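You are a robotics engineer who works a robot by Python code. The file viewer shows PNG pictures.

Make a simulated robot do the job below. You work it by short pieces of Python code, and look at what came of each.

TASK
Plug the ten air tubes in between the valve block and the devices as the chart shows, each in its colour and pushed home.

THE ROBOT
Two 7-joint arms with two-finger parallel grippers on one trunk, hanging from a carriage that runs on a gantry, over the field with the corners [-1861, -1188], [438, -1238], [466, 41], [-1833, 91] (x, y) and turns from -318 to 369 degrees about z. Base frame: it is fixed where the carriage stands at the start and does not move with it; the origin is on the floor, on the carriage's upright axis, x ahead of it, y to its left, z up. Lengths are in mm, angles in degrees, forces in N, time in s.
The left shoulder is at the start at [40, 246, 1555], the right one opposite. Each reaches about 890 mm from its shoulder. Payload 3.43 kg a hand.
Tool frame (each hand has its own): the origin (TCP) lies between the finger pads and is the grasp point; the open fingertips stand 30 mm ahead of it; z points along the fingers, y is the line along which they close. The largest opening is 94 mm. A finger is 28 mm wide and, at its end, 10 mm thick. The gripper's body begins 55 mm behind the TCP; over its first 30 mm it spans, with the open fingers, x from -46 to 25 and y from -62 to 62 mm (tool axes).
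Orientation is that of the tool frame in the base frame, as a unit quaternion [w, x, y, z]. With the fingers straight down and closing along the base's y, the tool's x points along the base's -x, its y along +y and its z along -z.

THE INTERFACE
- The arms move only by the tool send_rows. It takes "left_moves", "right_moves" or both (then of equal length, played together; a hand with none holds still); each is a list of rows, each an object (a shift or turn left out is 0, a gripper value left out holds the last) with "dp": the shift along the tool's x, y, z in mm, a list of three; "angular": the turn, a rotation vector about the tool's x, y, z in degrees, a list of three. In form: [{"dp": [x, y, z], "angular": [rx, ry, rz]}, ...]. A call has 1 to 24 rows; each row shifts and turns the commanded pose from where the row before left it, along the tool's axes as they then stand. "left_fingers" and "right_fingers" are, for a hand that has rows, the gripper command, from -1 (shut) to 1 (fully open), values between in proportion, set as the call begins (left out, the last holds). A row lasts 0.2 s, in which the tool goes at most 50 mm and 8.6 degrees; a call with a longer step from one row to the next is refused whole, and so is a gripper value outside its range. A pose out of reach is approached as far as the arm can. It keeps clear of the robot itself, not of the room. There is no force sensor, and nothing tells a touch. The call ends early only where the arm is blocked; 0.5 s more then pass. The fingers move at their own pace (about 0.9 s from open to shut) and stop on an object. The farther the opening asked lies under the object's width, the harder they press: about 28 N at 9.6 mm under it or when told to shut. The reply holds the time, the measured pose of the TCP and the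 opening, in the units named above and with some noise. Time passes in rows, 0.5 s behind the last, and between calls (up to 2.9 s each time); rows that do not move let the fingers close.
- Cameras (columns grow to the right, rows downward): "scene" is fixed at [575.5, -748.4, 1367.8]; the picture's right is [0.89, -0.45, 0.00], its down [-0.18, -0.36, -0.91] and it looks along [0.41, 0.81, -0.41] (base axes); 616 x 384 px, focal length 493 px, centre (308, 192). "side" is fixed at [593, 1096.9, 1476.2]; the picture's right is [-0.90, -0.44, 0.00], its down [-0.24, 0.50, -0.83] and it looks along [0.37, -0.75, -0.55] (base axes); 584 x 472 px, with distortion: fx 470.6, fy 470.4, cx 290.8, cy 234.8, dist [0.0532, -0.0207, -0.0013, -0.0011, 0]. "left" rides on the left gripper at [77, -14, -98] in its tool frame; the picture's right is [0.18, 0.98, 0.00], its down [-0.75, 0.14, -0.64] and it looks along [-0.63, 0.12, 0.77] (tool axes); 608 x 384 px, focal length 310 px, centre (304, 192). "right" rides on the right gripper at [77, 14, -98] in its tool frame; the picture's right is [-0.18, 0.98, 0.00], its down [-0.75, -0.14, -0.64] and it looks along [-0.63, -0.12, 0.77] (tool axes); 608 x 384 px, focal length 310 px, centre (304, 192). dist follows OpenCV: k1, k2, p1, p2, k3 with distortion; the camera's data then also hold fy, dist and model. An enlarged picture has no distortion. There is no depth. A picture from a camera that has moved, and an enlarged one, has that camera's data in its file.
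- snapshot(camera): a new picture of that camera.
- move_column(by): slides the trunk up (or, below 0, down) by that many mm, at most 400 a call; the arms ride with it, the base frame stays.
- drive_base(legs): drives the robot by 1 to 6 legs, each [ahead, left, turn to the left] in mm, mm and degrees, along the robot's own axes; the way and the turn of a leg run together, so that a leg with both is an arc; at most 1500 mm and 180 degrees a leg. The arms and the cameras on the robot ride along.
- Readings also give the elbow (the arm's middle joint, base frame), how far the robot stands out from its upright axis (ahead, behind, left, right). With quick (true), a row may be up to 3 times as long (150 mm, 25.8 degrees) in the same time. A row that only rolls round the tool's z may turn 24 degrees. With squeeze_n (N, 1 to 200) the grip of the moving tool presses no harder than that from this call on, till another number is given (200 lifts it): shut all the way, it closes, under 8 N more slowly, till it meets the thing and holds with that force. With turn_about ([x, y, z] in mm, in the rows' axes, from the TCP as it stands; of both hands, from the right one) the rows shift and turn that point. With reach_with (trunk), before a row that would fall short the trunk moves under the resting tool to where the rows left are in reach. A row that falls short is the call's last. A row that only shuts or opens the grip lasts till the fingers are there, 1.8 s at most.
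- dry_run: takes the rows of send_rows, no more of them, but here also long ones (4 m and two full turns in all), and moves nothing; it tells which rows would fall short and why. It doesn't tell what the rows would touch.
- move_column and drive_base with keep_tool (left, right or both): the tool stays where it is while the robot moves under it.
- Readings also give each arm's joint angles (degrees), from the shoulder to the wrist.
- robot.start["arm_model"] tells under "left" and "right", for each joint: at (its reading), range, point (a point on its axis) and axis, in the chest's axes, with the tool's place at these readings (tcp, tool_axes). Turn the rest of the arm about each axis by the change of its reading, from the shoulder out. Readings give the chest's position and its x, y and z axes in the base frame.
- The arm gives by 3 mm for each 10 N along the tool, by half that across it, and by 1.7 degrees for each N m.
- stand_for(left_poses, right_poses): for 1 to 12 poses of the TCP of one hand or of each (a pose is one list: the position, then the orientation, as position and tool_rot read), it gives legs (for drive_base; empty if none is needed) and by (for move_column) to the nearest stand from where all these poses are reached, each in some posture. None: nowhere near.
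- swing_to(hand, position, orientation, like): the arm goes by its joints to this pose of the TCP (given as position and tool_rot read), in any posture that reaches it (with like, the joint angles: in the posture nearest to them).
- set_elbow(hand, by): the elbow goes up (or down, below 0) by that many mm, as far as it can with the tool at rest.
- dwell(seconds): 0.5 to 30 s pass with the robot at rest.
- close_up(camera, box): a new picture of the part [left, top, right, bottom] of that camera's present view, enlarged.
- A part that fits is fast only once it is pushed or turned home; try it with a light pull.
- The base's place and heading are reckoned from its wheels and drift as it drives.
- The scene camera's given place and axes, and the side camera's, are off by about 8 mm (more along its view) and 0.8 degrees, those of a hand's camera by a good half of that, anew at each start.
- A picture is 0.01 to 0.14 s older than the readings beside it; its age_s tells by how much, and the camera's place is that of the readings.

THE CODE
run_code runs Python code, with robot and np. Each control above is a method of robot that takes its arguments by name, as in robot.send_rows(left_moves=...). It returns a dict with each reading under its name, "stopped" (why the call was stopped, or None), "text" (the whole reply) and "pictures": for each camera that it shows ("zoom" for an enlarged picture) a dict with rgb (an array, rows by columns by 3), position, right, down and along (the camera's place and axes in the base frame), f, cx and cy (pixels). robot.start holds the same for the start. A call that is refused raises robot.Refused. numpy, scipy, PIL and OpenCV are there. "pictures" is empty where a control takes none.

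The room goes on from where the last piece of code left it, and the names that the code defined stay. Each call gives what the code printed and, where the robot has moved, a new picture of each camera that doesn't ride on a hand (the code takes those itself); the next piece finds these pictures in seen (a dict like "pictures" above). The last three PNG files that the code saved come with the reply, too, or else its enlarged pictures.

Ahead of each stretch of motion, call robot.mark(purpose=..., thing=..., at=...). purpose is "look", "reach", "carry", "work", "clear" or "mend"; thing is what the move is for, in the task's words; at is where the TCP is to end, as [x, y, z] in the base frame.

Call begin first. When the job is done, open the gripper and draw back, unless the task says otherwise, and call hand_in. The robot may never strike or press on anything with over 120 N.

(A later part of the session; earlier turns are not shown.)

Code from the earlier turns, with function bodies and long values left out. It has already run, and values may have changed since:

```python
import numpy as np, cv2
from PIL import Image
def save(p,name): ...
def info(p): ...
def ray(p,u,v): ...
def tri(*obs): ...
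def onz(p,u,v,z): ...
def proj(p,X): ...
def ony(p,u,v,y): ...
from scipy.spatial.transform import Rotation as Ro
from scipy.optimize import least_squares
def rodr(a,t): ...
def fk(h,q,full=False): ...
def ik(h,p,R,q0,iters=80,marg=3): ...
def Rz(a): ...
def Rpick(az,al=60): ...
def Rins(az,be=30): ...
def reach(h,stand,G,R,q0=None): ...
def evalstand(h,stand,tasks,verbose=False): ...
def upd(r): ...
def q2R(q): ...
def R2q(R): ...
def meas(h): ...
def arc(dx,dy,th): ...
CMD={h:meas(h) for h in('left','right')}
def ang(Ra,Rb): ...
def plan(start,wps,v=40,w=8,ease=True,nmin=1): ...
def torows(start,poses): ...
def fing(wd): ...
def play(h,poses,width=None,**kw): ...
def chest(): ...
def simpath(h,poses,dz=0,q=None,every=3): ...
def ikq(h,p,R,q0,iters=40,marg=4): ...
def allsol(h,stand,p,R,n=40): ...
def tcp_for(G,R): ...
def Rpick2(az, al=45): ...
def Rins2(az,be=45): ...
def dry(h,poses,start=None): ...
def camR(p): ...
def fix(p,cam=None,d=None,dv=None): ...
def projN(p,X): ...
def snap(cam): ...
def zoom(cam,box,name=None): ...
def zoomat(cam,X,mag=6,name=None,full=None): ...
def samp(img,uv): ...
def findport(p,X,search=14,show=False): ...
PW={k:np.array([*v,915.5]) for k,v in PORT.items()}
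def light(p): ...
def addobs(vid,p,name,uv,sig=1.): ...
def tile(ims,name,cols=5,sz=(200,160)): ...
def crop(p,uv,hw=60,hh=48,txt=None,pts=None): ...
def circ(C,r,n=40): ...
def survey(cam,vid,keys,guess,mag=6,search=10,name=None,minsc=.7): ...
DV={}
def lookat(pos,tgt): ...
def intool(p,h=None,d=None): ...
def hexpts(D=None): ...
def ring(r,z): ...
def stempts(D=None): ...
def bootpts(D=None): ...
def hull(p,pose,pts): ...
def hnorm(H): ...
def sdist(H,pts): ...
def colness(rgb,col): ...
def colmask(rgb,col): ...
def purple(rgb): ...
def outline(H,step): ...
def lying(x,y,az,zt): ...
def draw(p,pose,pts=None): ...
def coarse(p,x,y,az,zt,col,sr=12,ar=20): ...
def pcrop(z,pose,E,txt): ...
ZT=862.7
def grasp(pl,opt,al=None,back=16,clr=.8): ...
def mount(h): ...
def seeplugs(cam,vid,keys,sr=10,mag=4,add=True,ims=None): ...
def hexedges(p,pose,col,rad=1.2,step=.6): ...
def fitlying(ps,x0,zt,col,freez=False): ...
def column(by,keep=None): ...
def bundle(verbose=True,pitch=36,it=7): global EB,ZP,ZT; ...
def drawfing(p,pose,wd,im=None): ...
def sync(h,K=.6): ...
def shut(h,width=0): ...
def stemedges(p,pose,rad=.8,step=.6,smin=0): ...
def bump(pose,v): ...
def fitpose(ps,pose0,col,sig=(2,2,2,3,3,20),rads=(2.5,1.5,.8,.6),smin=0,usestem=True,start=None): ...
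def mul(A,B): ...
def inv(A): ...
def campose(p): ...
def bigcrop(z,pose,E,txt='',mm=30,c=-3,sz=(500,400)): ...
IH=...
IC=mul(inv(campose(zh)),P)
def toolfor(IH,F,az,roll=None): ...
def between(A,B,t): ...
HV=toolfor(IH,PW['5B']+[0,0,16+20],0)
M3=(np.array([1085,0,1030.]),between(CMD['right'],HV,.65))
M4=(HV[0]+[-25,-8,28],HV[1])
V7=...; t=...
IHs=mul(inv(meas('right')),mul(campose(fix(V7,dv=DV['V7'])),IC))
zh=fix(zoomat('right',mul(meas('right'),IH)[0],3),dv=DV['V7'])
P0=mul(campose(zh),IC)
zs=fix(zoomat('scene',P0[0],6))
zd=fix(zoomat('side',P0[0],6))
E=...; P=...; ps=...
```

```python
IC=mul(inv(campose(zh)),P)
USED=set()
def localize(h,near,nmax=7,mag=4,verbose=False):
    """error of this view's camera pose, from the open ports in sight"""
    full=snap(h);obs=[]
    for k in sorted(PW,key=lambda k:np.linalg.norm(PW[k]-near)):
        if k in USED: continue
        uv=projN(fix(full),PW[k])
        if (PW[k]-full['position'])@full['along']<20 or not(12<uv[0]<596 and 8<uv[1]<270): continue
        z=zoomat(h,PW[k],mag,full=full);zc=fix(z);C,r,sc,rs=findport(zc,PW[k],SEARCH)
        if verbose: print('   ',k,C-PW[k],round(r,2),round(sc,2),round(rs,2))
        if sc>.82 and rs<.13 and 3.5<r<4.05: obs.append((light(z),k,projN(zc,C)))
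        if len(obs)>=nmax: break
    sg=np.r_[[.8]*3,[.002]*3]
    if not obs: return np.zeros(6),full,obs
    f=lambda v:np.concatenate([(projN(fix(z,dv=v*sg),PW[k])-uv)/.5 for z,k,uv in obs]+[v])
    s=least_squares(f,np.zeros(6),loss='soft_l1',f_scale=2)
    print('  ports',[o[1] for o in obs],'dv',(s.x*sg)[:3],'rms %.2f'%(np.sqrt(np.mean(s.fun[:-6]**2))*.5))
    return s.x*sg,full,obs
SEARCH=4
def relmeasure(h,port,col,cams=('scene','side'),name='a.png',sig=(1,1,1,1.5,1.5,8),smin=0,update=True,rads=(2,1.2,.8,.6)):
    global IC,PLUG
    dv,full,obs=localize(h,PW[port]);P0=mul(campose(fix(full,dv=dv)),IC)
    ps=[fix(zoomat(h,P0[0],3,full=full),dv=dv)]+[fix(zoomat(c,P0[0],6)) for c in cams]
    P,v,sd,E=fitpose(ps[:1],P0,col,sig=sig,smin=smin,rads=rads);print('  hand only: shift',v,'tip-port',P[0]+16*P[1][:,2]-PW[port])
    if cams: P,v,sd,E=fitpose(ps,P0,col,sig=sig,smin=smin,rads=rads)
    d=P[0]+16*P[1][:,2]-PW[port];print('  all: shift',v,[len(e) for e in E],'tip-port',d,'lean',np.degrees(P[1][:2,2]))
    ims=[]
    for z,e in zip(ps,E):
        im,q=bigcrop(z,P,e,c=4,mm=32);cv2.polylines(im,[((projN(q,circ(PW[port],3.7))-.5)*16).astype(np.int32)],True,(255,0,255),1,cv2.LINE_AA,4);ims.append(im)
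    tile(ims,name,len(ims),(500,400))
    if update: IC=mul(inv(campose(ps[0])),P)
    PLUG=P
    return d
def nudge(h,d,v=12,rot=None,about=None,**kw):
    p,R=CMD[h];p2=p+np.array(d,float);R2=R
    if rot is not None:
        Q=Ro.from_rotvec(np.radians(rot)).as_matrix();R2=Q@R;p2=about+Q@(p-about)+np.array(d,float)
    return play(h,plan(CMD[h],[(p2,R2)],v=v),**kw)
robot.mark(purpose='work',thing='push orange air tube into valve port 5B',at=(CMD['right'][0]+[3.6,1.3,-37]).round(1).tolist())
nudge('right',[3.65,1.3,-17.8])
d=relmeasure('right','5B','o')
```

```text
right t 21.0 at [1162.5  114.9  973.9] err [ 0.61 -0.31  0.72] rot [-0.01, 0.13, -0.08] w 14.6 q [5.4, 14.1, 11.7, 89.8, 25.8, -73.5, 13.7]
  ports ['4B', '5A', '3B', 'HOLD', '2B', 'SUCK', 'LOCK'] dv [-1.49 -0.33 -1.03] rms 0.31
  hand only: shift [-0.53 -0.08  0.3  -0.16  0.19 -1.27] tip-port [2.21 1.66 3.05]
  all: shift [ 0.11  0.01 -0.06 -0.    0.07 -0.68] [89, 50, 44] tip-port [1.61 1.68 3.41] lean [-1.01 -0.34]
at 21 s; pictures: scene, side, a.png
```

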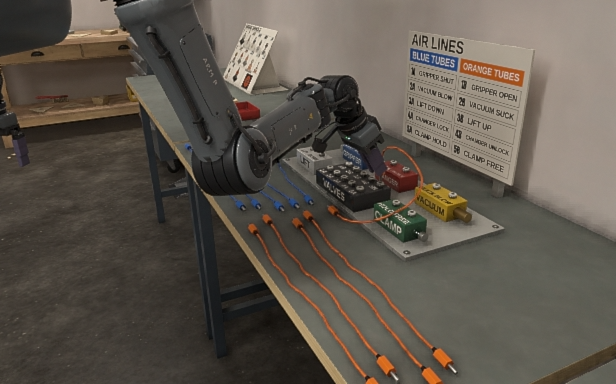

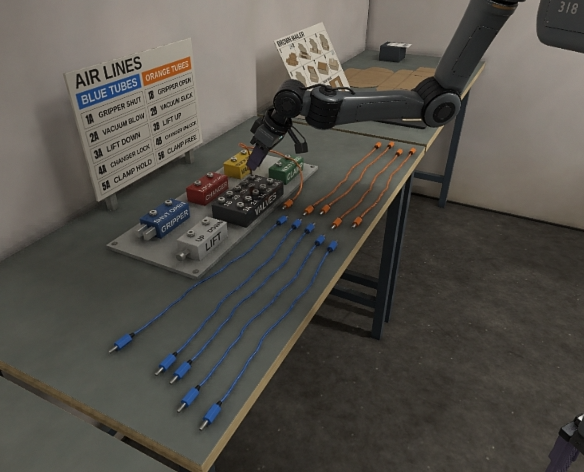

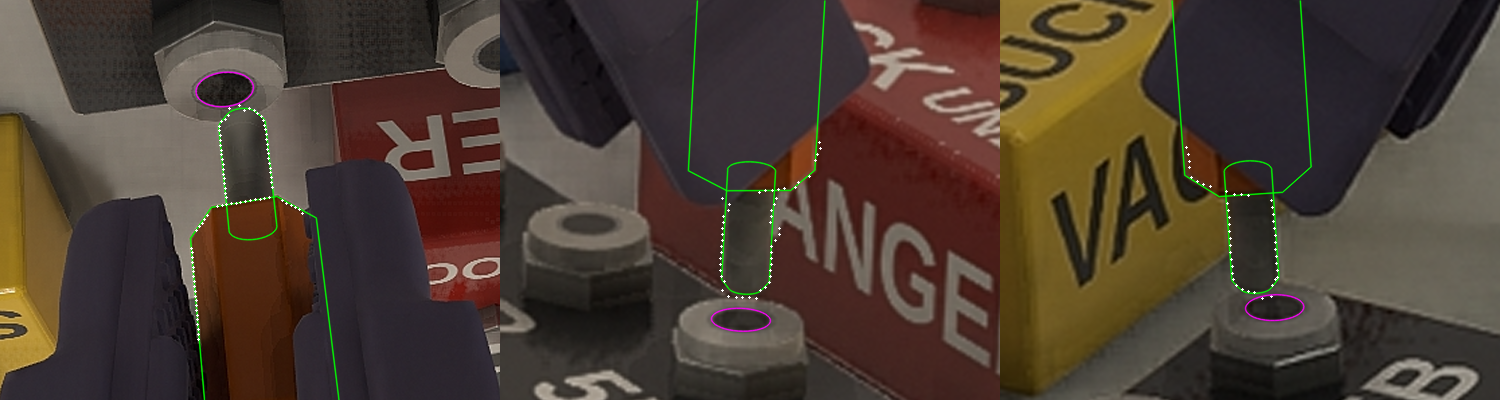

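```python
nudge('right',[-1.6,-1.7,-2.0])
d=relmeasure('right','5B','o')
```

```text
right t 21.4 at [1161.2  113.7  972.6] err [0.91 0.19 1.42] rot [-0.01, 0.13, -0.08] w 14.6 q [5.0, 13.8, 12.0, 89.9, 25.6, -73.2, 13.7]
  ports ['4B', '5A', '3B', 'HOLD', '2B', 'SUCK', 'LOCK'] dv [-0.35 -0.03  0.6 ] rms 0.41
  hand only: shift [-0.37 -0.05  0.28 -0.29  0.77 -0.67] tip-port [ 0.64 -0.31  0.55]
  all: shift [-0.19 -0.02  0.18 -0.21  0.71 -0.72] [90, 47, 37] tip-port [ 0.49 -0.31  0.65] lean [-1.77 -0.16]
at 21 s; pictures: scene, side, a.png
```

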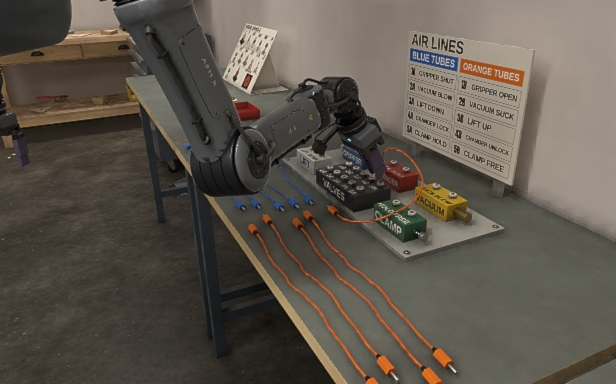

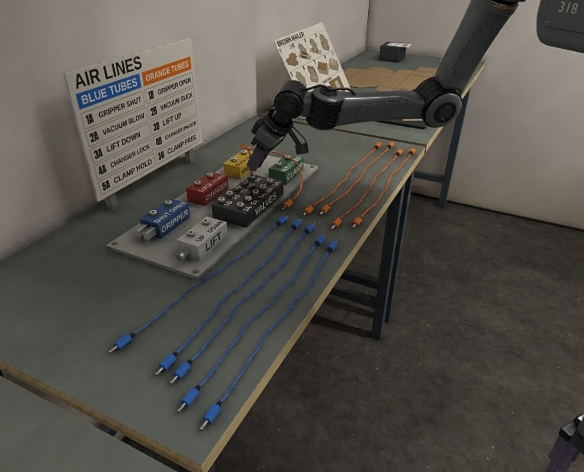

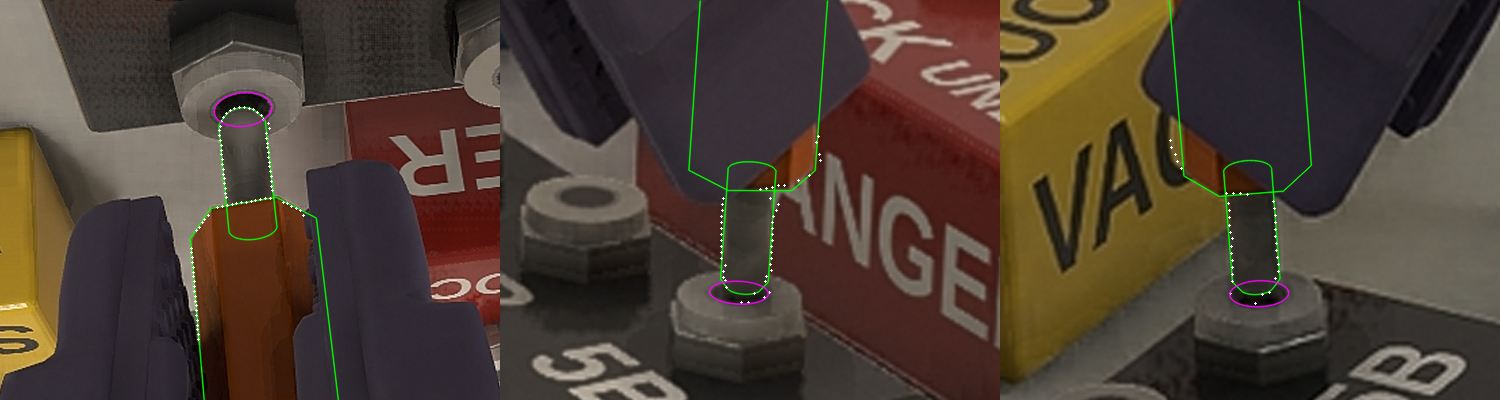

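```python
nudge('right',[-.6,.25,-11],v=4)
d=relmeasure('right','5B','o',smin=12,update=False)
```

```text
right t 22.5 at [1161.8  113.6  961.1] err [ 2.11 -0.16  0.92] rot [-0.01, 0.02, -0.07] w 14.6 q [5.0, 13.2, 12.3, 88.5, 25.2, -71.5, 13.8]
  ports ['4B', '5A', '4A', '3B', '3A', 'HOLD', '2B'] dv [-1.13  0.35 -0.01] rms 0.62
  hand only: shift [-0.37 -0.06 -0.08  0.43 -2.61  1.7 ] tip-port [ 1.11 -0.07 -9.35]
  all: shift [ 0.01 -0.   -0.21  0.35 -2.09  1.39] [45, 11, 9] tip-port [ 0.58 -0.01 -9.22] lean [ 0.42 -0.43]
at 23 s; pictures: scene, side, a.png
```

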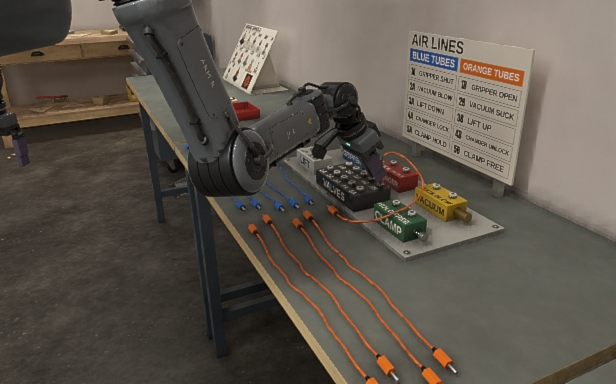

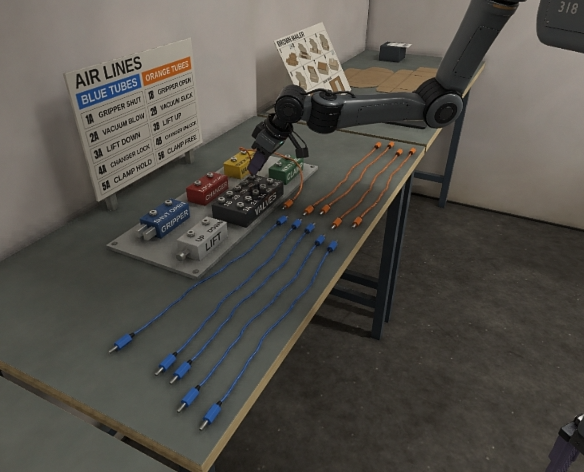

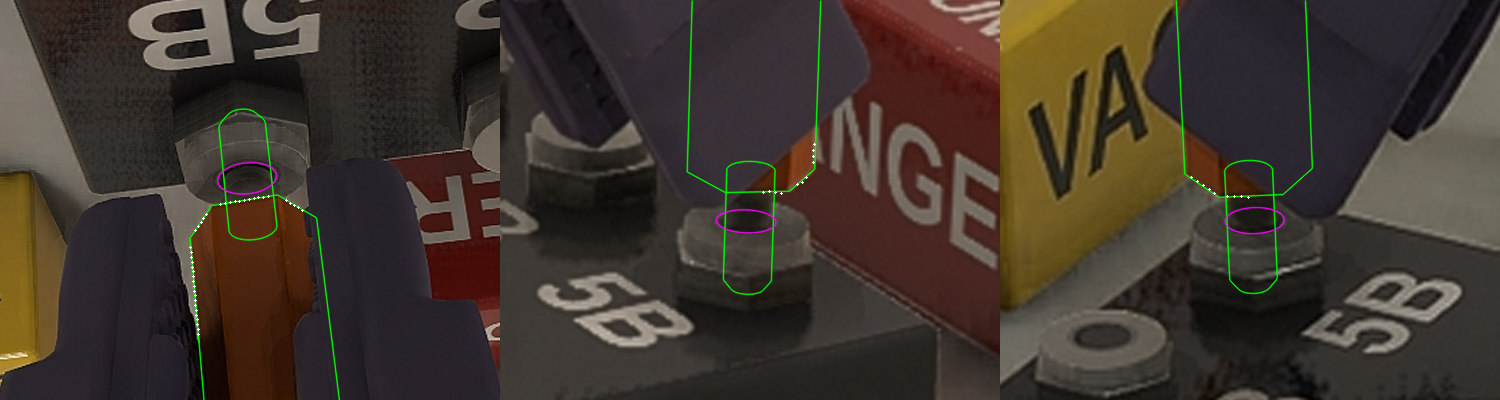

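```python
nudge('right',[-.4,0,-9.7],v=4)
d=relmeasure('right','5B','o',smin=16,update=False,sig=(1,1,2,1.5,1.5,8))
```

```text
right t 23.6 at [1162.1  113.9  959.1] err [2.81 0.14 8.62] rot [0.11, -0.45, -0.04] w 14.6 q [4.9, 13.0, 12.0, 88.0, 25.4, -70.4, 14.1]
t: 23.6
left_position: [407.1, 687.8, 948.5]
left_tool_rot: [0.0, -0.444, 0.896, 0.0]
left_width: 93.9
left_joint angles: [16.1, 6.0, 22.4, 80.7, -5.2, -97.8, -18.0]
left_elbow: [311.1, 340.3, 1121.1]
right_position: [1162.1, 113.9, 959.1]
right_tool_rot: [0.265, -0.017, 0.964, -0.004]
right_width: 14.6
right_joint angles: [4.9, 13.0, 12.0, 88.0, 25.4, -70.4, 14.1]
right_elbow: [769.0, -89.5, 1112.2]
right joints allow a turn about the tool's z of: [170.0, -320.0]
trunk travel left (down, up): [-588.0, 193.0]
robot x, y, heading: [445.2, 34.2, 52.8]
stands out: [545.0, 94.0, 491.0, 552.0]
chest position: [448.1, 33.3, 1436.5]
chest axes: [[0.6047, 0.7964, 0.0001], [-0.7964, 0.6047, -0.0006], [-0.0006, 0.0002, 1.0]]
  ports ['4B', '5A', '4A', '3B', '3A', 'HOLD', '2B'] dv [-0.18  1.03 -0.74] rms 0.64
  hand only: shift [ 0.18 -0.25 -0.03  0.62 -0.34  1.02] tip-port [  1.03   0.02 -12.43]
  all: shift [ 0.61 -0.21 -0.28  0.9  -0.58  1.14] [45, 11, 9] tip-port [  0.67  -0.03 -12.16] lean [-0.55 -0.99]
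at 24 s; pictures: scene, side, a.png
```

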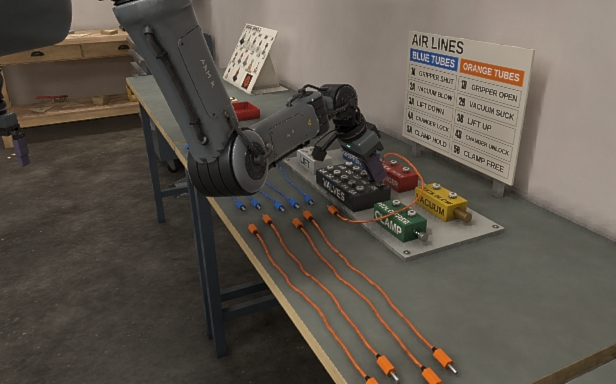

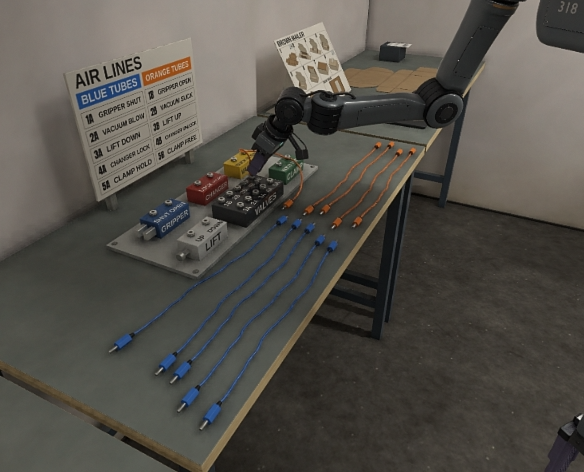

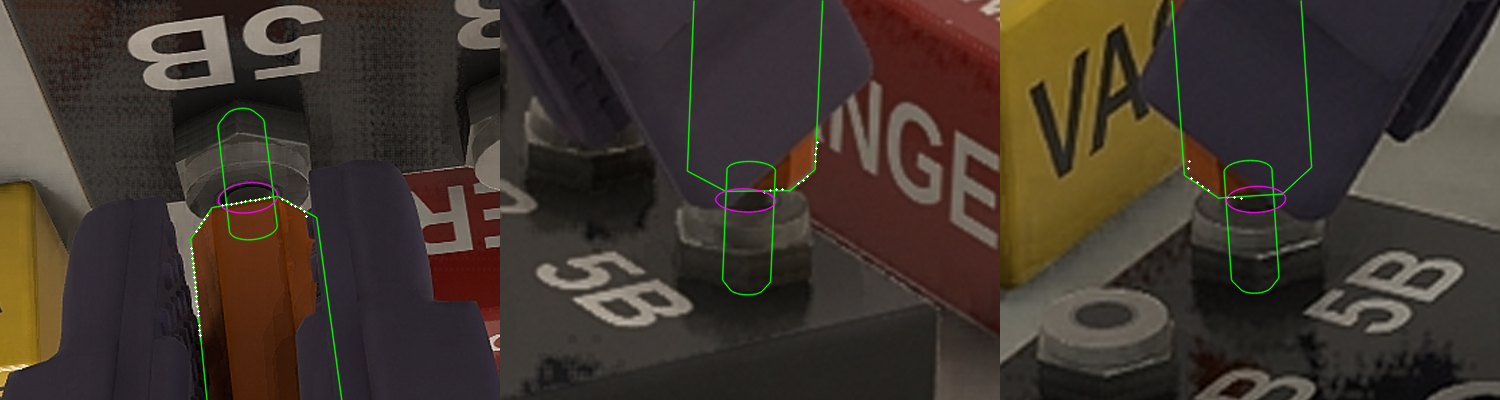

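```python
def play(h,poses,width=None,tol=16,**kw):
    nch=int(np.ceil(len(poses)/24));per=int(np.ceil(len(poses)/nch))
    for i in range(0,len(poses),per):
        ch=poses[i:i+per];a={h+'_moves':torows(CMD[h],ch)}
        if width is not None and i==0: a[h+'_fingers']=fing(width)
        r=upd(robot.send_rows(**a,**kw));CMD[h]=ch[-1]
        m=meas(h);e=m[0]-CMD[h][0]
        print(h,'t',r['t'],'at',m[0],'err',e,'rot',np.degrees(Ro.from_matrix(m[1]@CMD[h][1].T).as_rotvec()).round(2).tolist(),'w',r[h+'_width'],'q',r[h+'_joint angles'])
        extra=[l for l in r['text'].split('\n') if l.split(':')[0] not in robot.start and 'allow a turn' not in l]
        if extra: print(extra)
        if r['stopped'] or np.linalg.norm(e)>tol: print('OFF THE PATH'); return r
    return r
nudge('right',[-.4,0,-4],v=2.5)
d=relmeasure('right','5B','o',smin=16,update=False,sig=(1,1,2,1.5,1.5,8))
```

```text
right t 24.4 at [1162.   115.3  954.4] err [3.11 1.54 7.92] rot [0.11, -0.45, -0.04] w 14.6 q [4.9, 12.8, 12.0, 87.5, 25.4, -69.7, 14.2]
  ports ['4B', '5A', '4A', '3B', '3A', 'HOLD', '2B'] dv [-0.36  1.01 -0.01] rms 0.64
  hand only: shift [ 0.49 -0.32 -0.17  0.73 -0.24  0.74] tip-port [  0.8   -0.1  -16.19]
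  all: shift [ 0.87 -0.26 -0.35  0.89 -0.03  1.24] [46, 10, 14] tip-port [  0.36  -0.12 -16.01] lean [-0.94 -1.05]
at 25 s; pictures: scene, side, a.png
```

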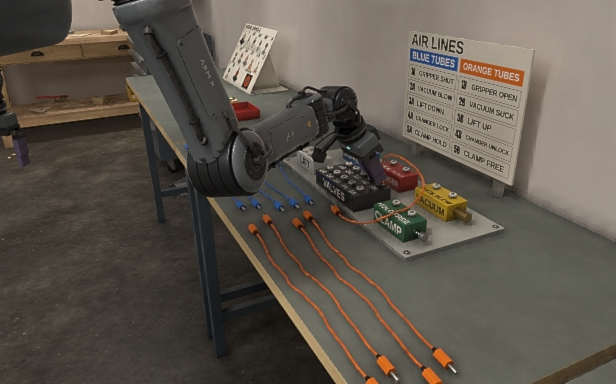

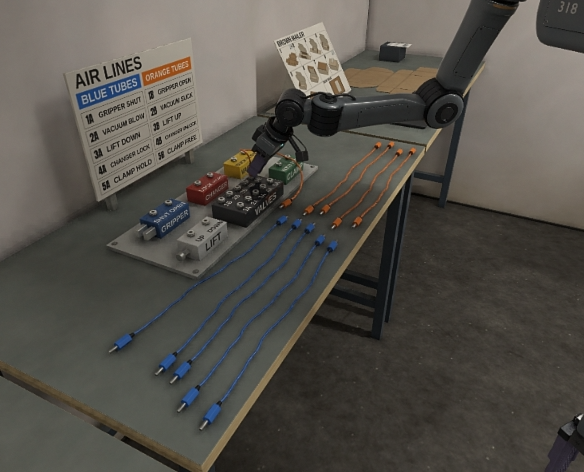

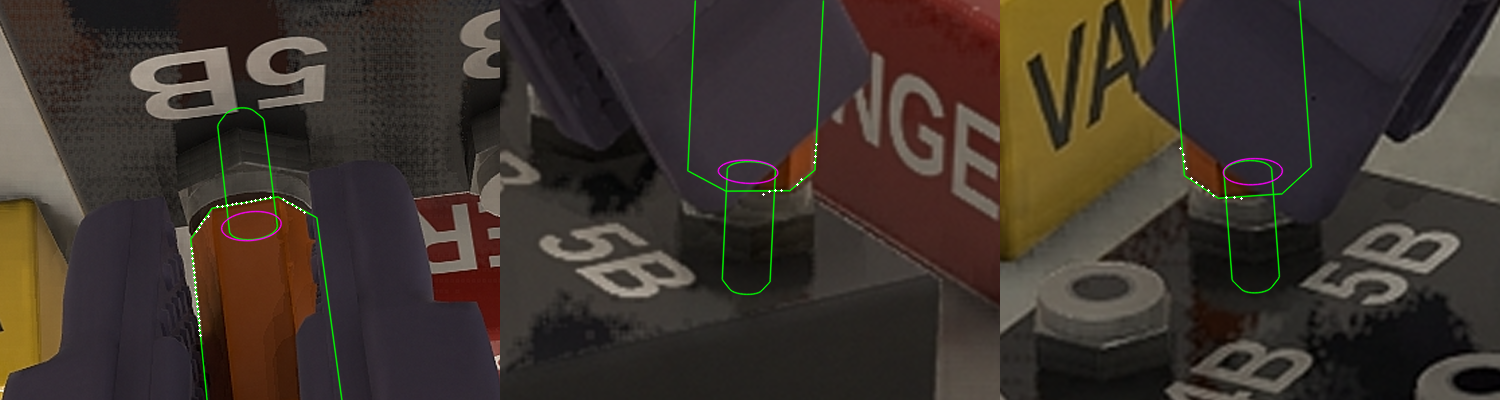

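```python
nudge('right',[1.5,0,9.8],v=6)
d=relmeasure('right','5B','o',smin=16,update=False,sig=(1,1,2,1.5,1.5,8))
```

```text
right t 26.0 at [1162.4  115.1  954.7] err [ 2.01  1.34 -1.58] rot [0.35, 0.02, -0.1] w 14.6 q [5.3, 12.6, 12.9, 87.3, 24.6, -70.2, 13.9]
  ports ['4B', '5A', '4A', '3B', '3A', 'HOLD', '2B'] dv [-0.66 -0.14 -0.27] rms 0.72
  hand only: shift [ 0.12 -0.25 -0.02  0.3  -0.35  0.21] tip-port [  0.95   0.1  -16.32]
  all: shift [ 0.6  -0.19 -0.33  0.64 -0.88  0.71] [48, 9, 12] tip-port [  0.63   0.04 -16.  ] lean [-0.75 -0.57]
at 26 s; pictures: scene, side, a.png
```

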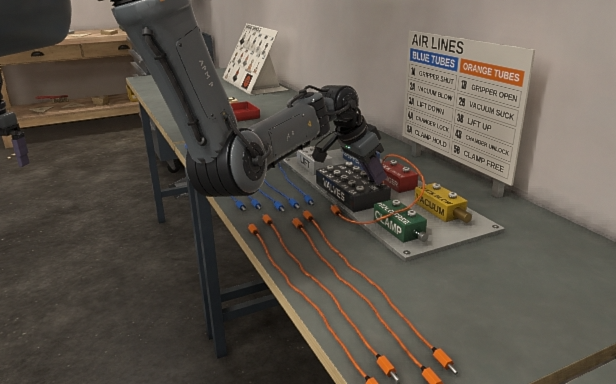

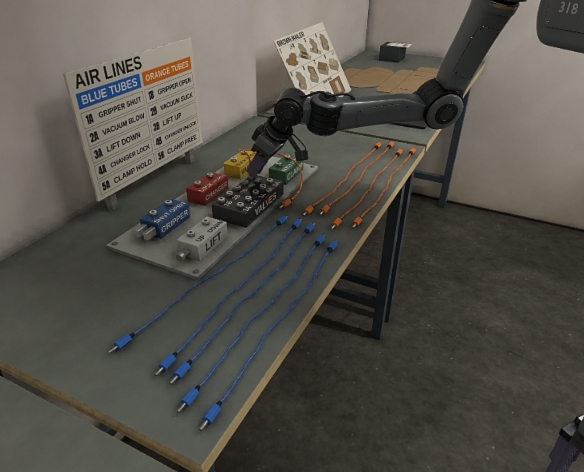

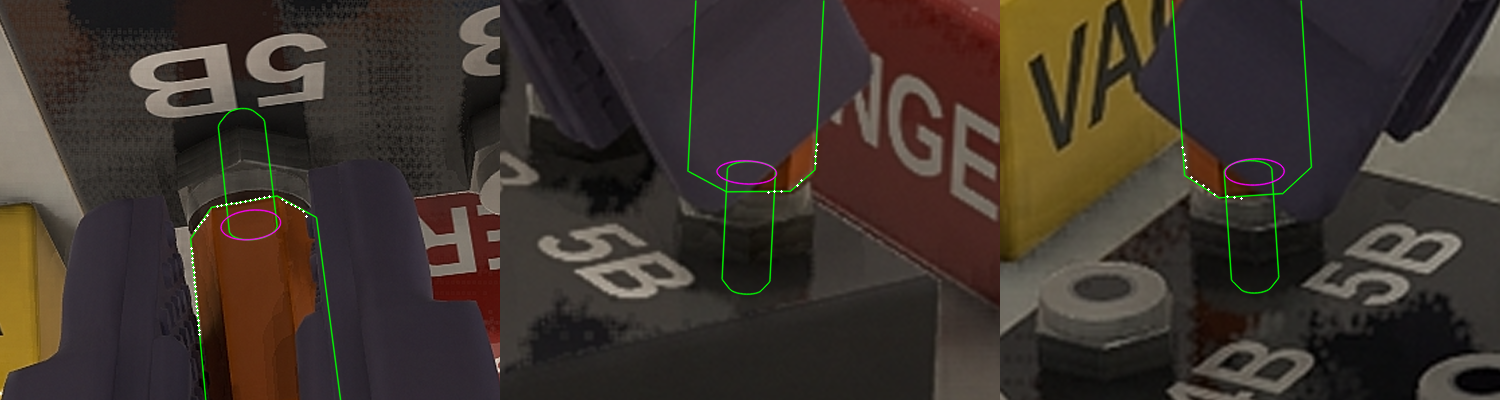

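```python
USED.add('5B')
za=zoom('scene',[300,170,403,234],'a.png');zb=zoom('side',[245,150,342,229],'b.png')
```

```text
at 26 s; pictures: a.png, b.png
```

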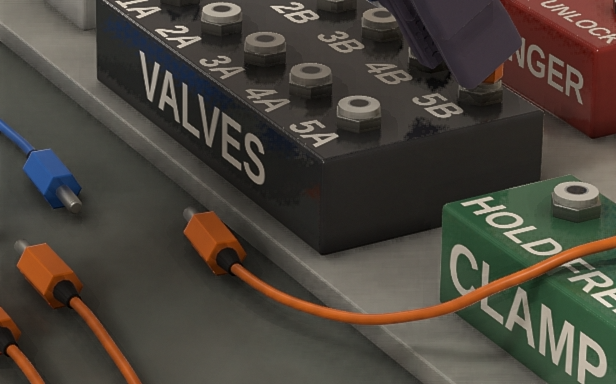

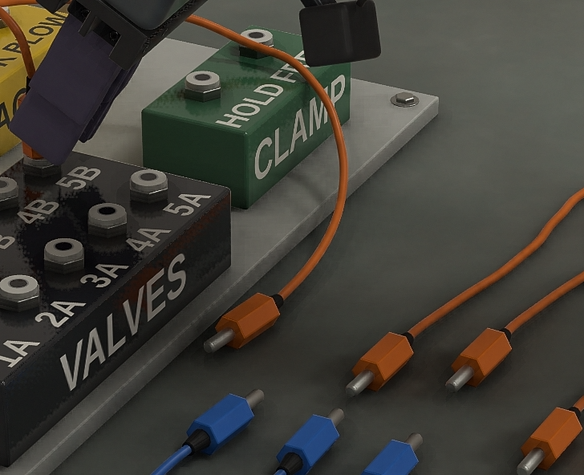

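```python
za,zb=fix(za),fix(zb)
tip=tri((za,189,213),(zb,211,346));back=tri((za,234,267),(zb,282,298));print(tip,back)
def axispose(F,a):
    a=np.array(a,float)/np.linalg.norm(a);u=np.array([0,0,1.]);u=u-a*(u@a);u/=np.linalg.norm(u);return np.array(F,float),np.c_[u,np.cross(a,u),a]
a=tip[0]-back[0];a/=np.linalg.norm(a);P0=axispose(tip[0]-16*a,a)
def bestfit(ps,P0,col,sig=(4,4,4,8,8,30)):
    best=None
    for ro in(-20,0,20):
        P,v,sd,E=fitpose(ps,bump(P0,[0,0,0,0,0,ro]),col,sig=sig)
        sc=sum(np.sum(np.exp(-(np.minimum(np.abs(sdist(hull(p,P,hexpts()),e)),np.abs(sdist(hull(p,P,stempts()),e)))/.7)**2)) for p,e in zip(ps,E) if len(e))
        if best is None or sc>best[0]: best=(sc,P,sd,E)
    return best[1:]
def describe(P):
    a=P[1][:,2];u=axispose(P[0],a)[1];ro=np.degrees(np.arctan2(P[1][:,0]@u[:,1],P[1][:,0]@u[:,0]))
    print('front',P[0],'h',round(P[0][2]-ZT,1),'az %.1f pitch %.1f roll %.1f'%(np.degrees(np.arctan2(a[1],a[0])),np.degrees(np.arcsin(a[2])),(ro+30)%60-30))
P,sd,E=bestfit([za,zb],P0,'o');describe(P);print(sd);tile([bigcrop(z,P,e,c=-10,mm=36)[0] for z,e in zip([za,zb],E)],'a.png',2,(500,400))
print('clamp corner top',tri((za,442,207),(zb,241,141)),'valve corner top',tri((za,322,176),(zb,231,187)),'bottom',tri((za,323,253),(zb,231,267)))
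zpl=tri((za,323,253),(zb,231,267))[0][2]
print('plate edge',onz(za,10,46,zpl),onz(za,400,345,zpl),onz(zb,437,97,zpl),onz(zb,250,275,zpl))
print('tube',tri((za,380,320),(zb,343,190)))
```

```text
(array([1075.31,  156.64,  868.2 ]), [0.0755302771073618, 0.07553027710725597]) (array([1066.14,  106.37,  869.06]), [0.23842657732333158, 0.23842657732317524])
front [1073.53  142.29  867.8 ] h 6.8 az 80.4 pitch -0.3 roll -0.5
[0.12 0.1  0.17 0.41 0.49 1.41]
clamp corner top (array([1116.39,   45.58,  907.77]), [0.11605594397358023, 0.1160559439734048]) valve corner top (array([1096.55,   91.75,  907.7 ]), [2.350928860396994, 2.3509288603967864]) bottom (array([1097.36,   94.9 ,  871.91]), [0.7403473110749256, 0.74034731107445])
plate edge [1084.79  334.13  871.91] [1084.3    21.34  871.91] [1083.91 -107.7   871.91] [1085.49   98.68  871.91]
tube (array([1075.94,   22.89,  882.4 ]), [0.9704158649058905, 0.9704158649058465])
at 26 s; pictures: a.png
```

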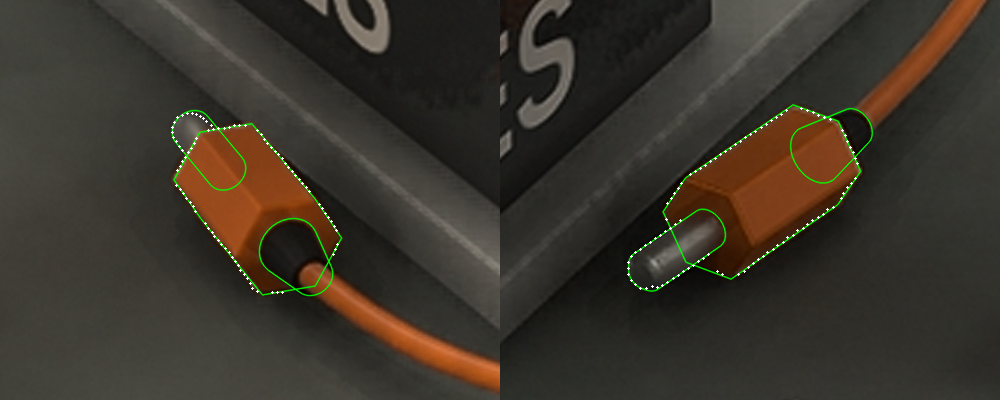

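```python
# a picture of the board's edge seen from above, made from the two fixed cameras
def ortho(p,x0,x1,y0,y1,z,st=.25):
    xx,yy=np.meshgrid(np.arange(x1,x0,-st),np.arange(y1,y0,-st),indexing='ij');uv=projN(p,np.stack([xx,yy,xx*0+z],-1))
    im=np.stack([samp(p['rgb'][...,c].astype(np.float32),uv) for c in range(3)],-1).astype(np.uint8).copy()
    for x in range(int(np.ceil(x0/10)*10),int(x1),10): cv2.line(im,(0,int((x1-x)/st)),(14,int((x1-x)/st)),(0,255,0));cv2.putText(im,str(x),(16,int((x1-x)/st)+4),0,.35,(0,255,0))
    for y in range(int(np.ceil(y0/20)*20),int(y1),20): cv2.line(im,(int((y1-y)/st),0),(int((y1-y)/st),10),(0,255,0));cv2.putText(im,str(y),(int((y1-y)/st)-8,22),0,.35,(0,255,0))
    return im
Image.fromarray(np.vstack([np.hstack([ortho(z,1040,1130,20,200,h) for z in(za,zb)]) for h in(871,909)])).save('a.png')
oi5=np.array([1073.5,142.3,80.4])
G=grasp(oi5,2,back=14,clr=.6);print(G[0])
sync('right')
c=CMD['right'];B1=(c[0]-c[1][:,2]*45+[0,0,10],c[1]);PRE=(G[0]+[-4,0,45],G[1])
ps=plan(c,[B1,(np.array([1085,100,1000.]),between(c,G,.6)),PRE],v=30,w=7.5);print(len(ps),dry('right',ps+plan(PRE,[G])));simpath('right',ps)
```

```text
[1069.1   116.28  892.27]
14 every row is in reach
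0 0.0 [  4.  14.  11.  91.  26. -74.  15.] [ 771.  -93. 1111.]
3 0.0 [ -1.   6.  20. 104.  14. -74.   6.] [ 718.  -95. 1099.]
6 0.0 [  4. -11.  49. 108. -33. -69.   1.] [ 663.  -21. 1101.]
9 0.0 [  6.  -3.  58. 101. -76. -58.  18.] [ 706.  -51. 1099.]
12 0.0 [ -8.  18.  37.  88. -68. -27.  13.] [ 755. -171. 1118.]
13 0.0 [ -9.  22.  31.  85. -65. -22.  13.] [ 770. -188. 1128.]
at 26 s; pictures: scene, side, a.png
```

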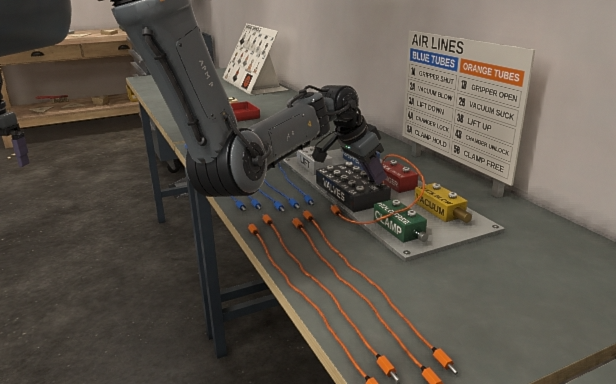

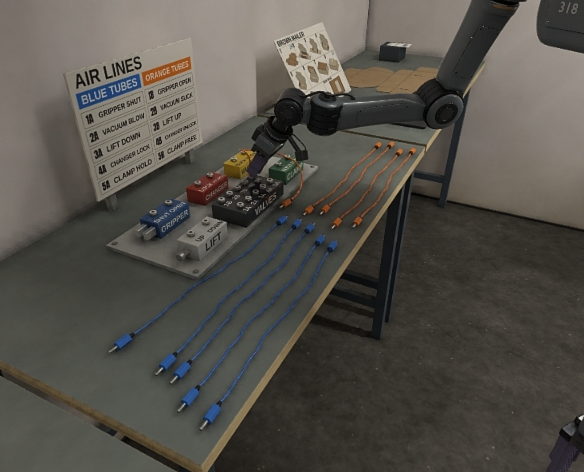

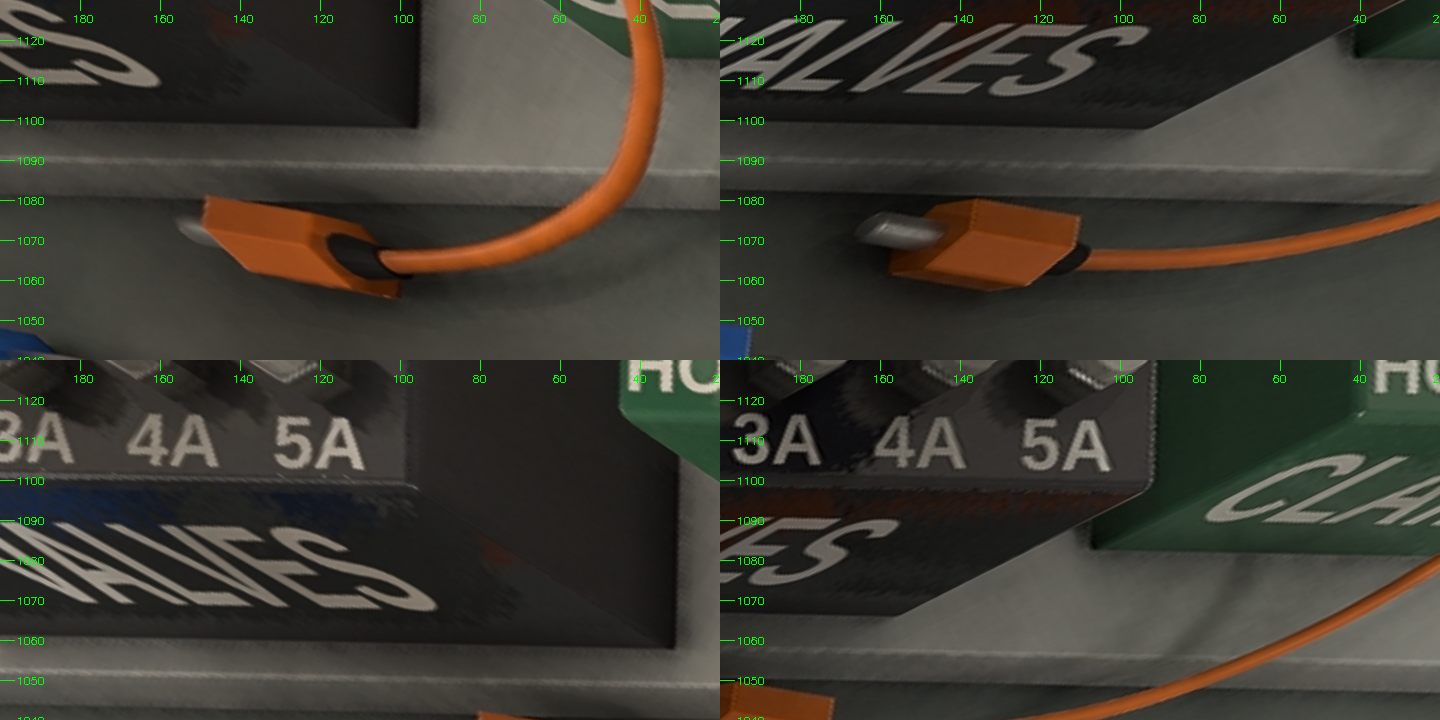

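```python
robot.mark(purpose='clear',thing='orange plug in 5B',at=B1[0].round(1).tolist())
shut('right',26)
robot.mark(purpose='reach',thing='orange air tube, other plug',at=(G[0]+[-14,0,0]).round(1).tolist())
PRE=(G[0]+[-6,0,36],G[1])
ps=plan(c,[B1,(np.array([1085,100,1000.]),between(c,G,.6)),PRE],v=30,w=7.5)
play('right',ps)
save(snap('right'),'a.png');za=zoom('scene',[280,150,434,246],'b.png');zb=zoom('side',[230,130,360,235],'c.png')
```

```text
grip 27.3 25.7 [ 0.8  -1.96  1.97]
right t 31.4 at [1061.2  115.1  930.8] err [-1.9  -1.18  2.53] rot [-0.17, -0.1, 0.09] w 25.7 q [-11.5, 25.4, 27.0, 86.0, -60.5, -18.3, 14.5]
at 31 s; pictures: scene, side, a.png, b.png, c.png
```

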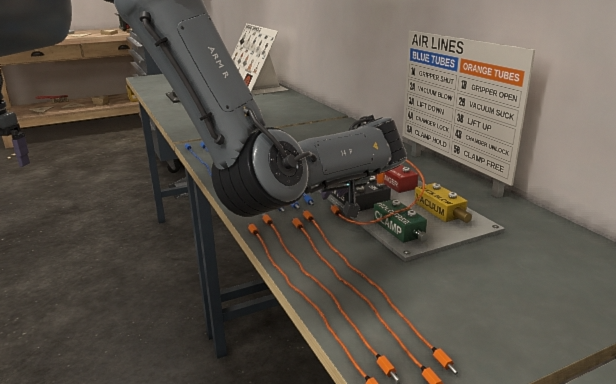

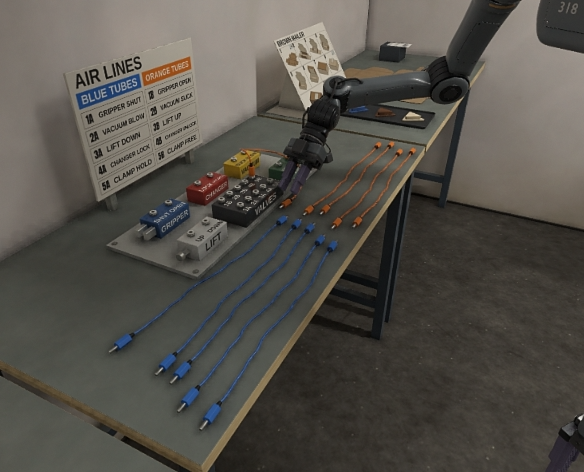

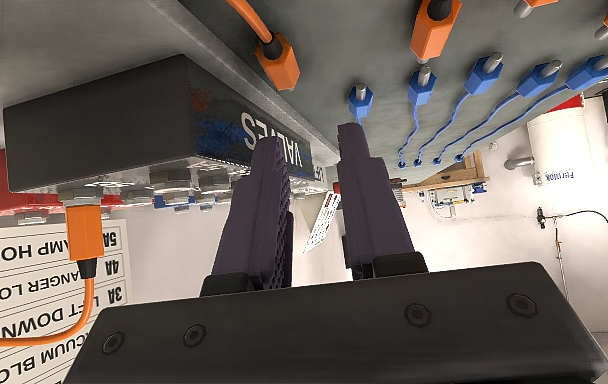

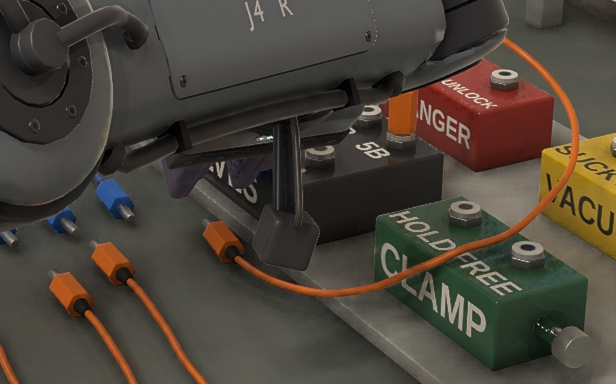

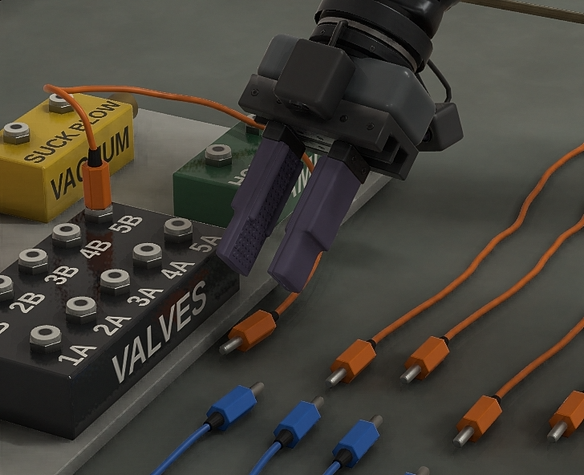

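```python
def look3(P0,col,h=None,cams=('scene','side'),name='a.png',sig=(3,3,3,6,6,20),multi=False):
    c=P0[0]-P0[1][:,2]*10;ps=[fix(z) for z in [zoomat(k,c,6) for k in cams] if z is not None]
    P,sd,E=bestfit(ps,P0,col,sig) if multi else [a for i,a in enumerate(fitpose(ps,P0,col,sig=sig,rads=(3.5,2,1.2,.8))) if i!=1]
    describe(P);ims=[bigcrop(z,P,e,c=-10,mm=36)[0] for z,e in zip(ps,E)]
    if h:
        z=zoomat(h,c,3)
        if z is not None:
            z=fix(z);P2,v,sd,E2=fitpose([z],P,col,sig=(1.2,1.2,1.2,.3,.3,1));print('  hand camera sees it off by',P2[0]-P[0]);ims.append(bigcrop(z,P2,E2[0],c=-10,mm=36)[0])
    tile(ims,name,len(ims),(500,400));return P
def flat(P): a=P[1][:,2];return np.array([P[0][0],P[0][1],np.degrees(np.arctan2(a[1],a[0]))])
P=look3(lying(*oi5,ZT),'o','right');oi5=flat(P)
G=grasp(oi5,2,back=14,clr=0);print(G[0])
sync('right',.5)
play('right',plan(CMD['right'],[(G[0]+[-4.3,0,11],G[1])],v=12))
z=zoomat('side',P[0],6);Image.fromarray(drawfing(fix(z),meas('right'),25.7)).save('b.png');zoom('right',[200,60,420,200],'c.png')
```

```text
front [1073.52  142.25  867.78] h 6.8 az 80.3 pitch -0.2 roll -0.4
  hand camera sees it off by [ 0.58 -1.71 -0.69]
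[1069.08  116.24  891.67]
right t 32.5 at [1065.   116.7  904. ] err [0.22 0.46 1.33] rot [-0.35, -0.05, 0.11] w 25.7 q [-9.8, 25.3, 25.0, 80.1, -57.8, -16.5, 10.1]
at 33 s; pictures: scene, side, a.png, b.png, c.png
```

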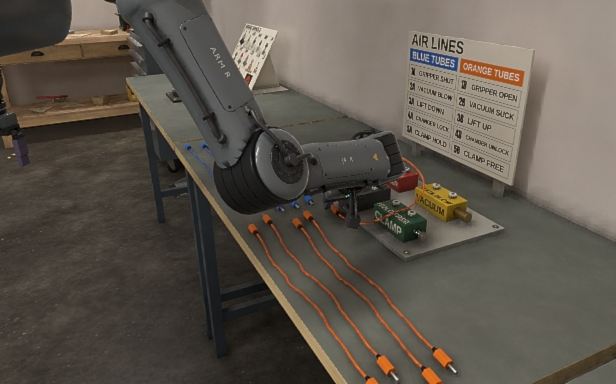

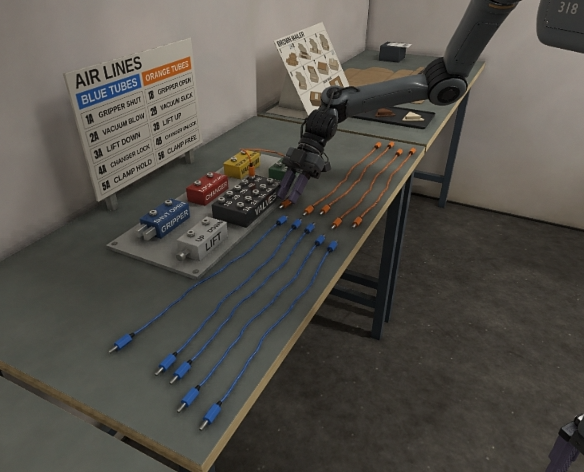

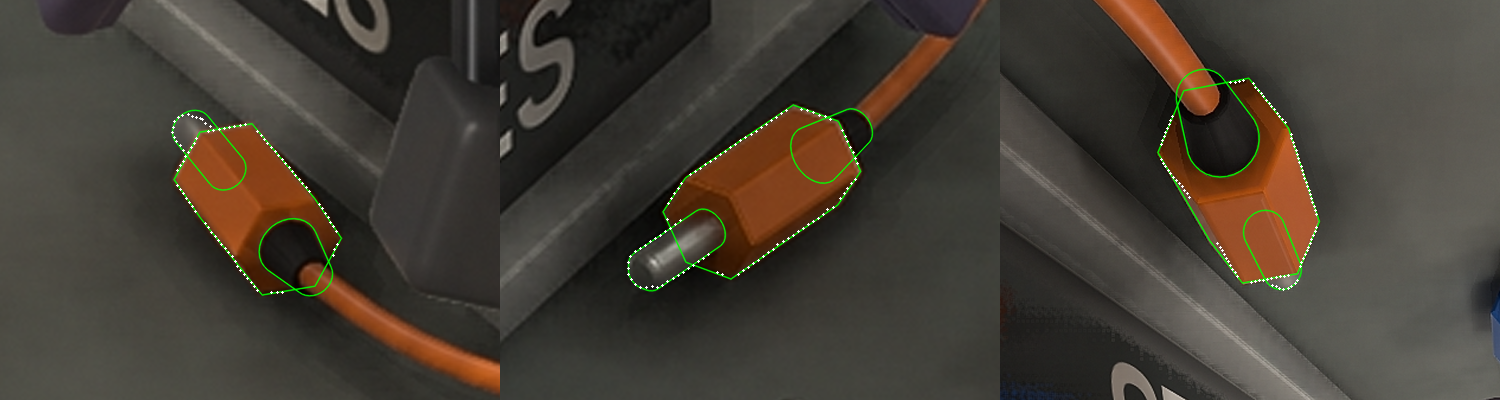

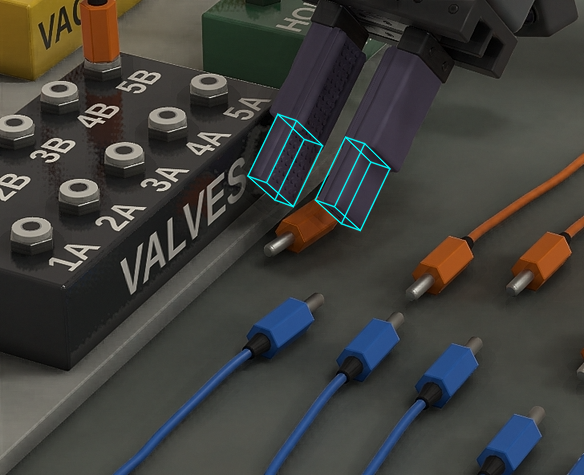

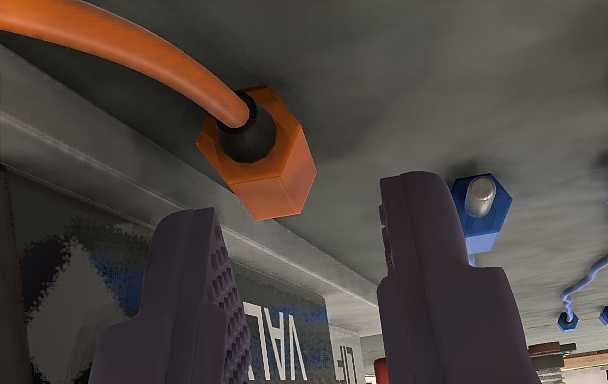

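```python
dirn=-G[1][:,1]*np.sign(G[1][0,1])
play('right',plan(CMD['right'],[(G[0]+dirn*6.5+[0,0,9.3],G[1]),(G[0]+dirn*10.5+[0,0,7.5],G[1]),(G[0]+dirn*12.5+[0,0,-.3],G[1])],v=3.5))
z=zoomat('side',P[0],6);Image.fromarray(drawfing(fix(z),meas('right'),25.7)).save('b.png');zoom('right',[200,60,420,200],'c.png')
P=look3((P[0]+dirn*7,P[1]),'o','right',cams=('side',),sig=(1,4,4,10,2,20))
```

```text
right t 33.9 at [1058.5  118.3  892.3] err [ 1.74 -0.04  0.93] rot [-0.25, -0.1, -0.0] w 25.7 q [-9.9, 23.5, 25.2, 79.1, -57.0, -16.9, 7.7]
front [1063.85  142.64  867.74] h 6.8 az 85.4 pitch 0.2 roll -2.9
  hand camera sees it off by [ 0.72 -0.58  0.39]
at 34 s; pictures: scene, side, b.png, c.png, a.png
```

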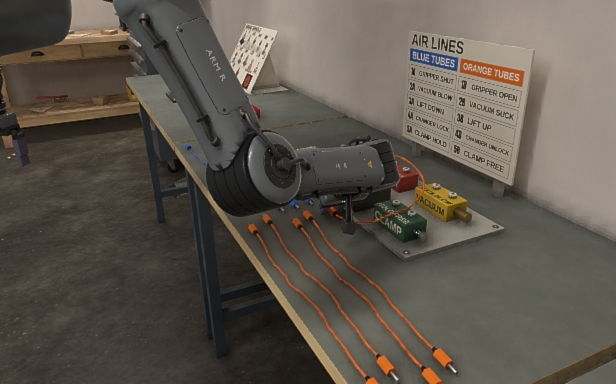

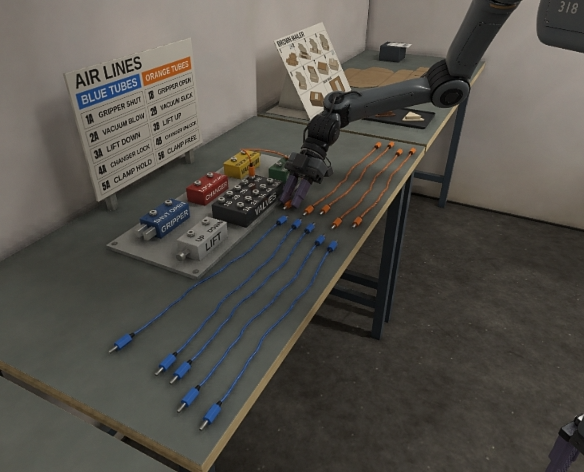

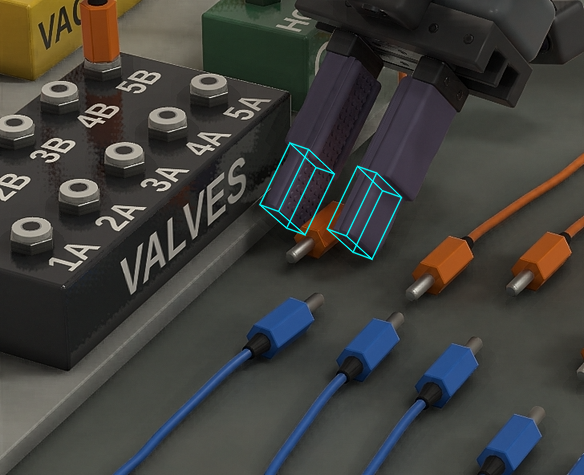

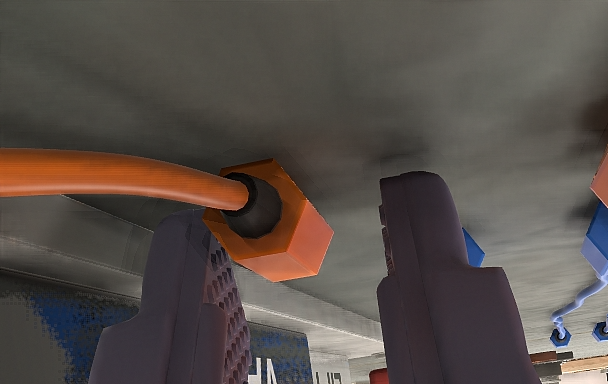

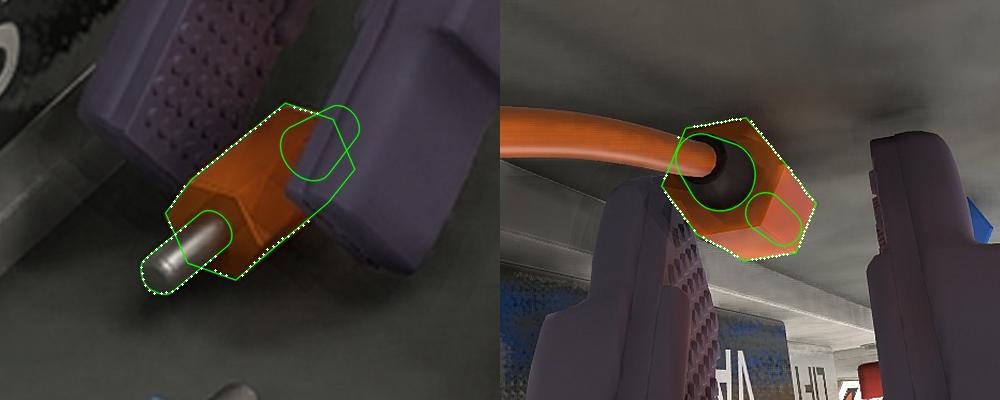

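```python
a=G[1][:,2].copy();a[2]=0;a/=np.linalg.norm(a)
nudge('right',-4.5*a-2*dirn+[0,0,0],v=5)
shut('right')
P=look3((P[0]+dirn*1,P[1]),'o','right',cams=('side',),sig=(1,4,4,10,2,20))
zoom('right',[220,60,400,200],'c.png')
IH=mul(inv(meas('right')),P);print(IH[0],IH[1][:,2])
```

```text
right t 34.7 at [1058.8  115.1  892.4] err [0.83 1.53 1.03] rot [-0.25, -0.1, -0.0] w 25.7 q [-10.2, 23.7, 25.5, 79.1, -57.2, -16.6, 7.7]
grip 35.5 14.6 [0.93 1.33 1.13]
front [1061.17  141.86  867.67] h 6.7 az 89.4 pitch 3.0 roll -4.9
  hand camera sees it off by [ 1.24 -0.19 -0.69]
[-0.31  2.19 36.66] [-0.71  0.16  0.68]
at 36 s; pictures: scene, side, a.png, c.png
```

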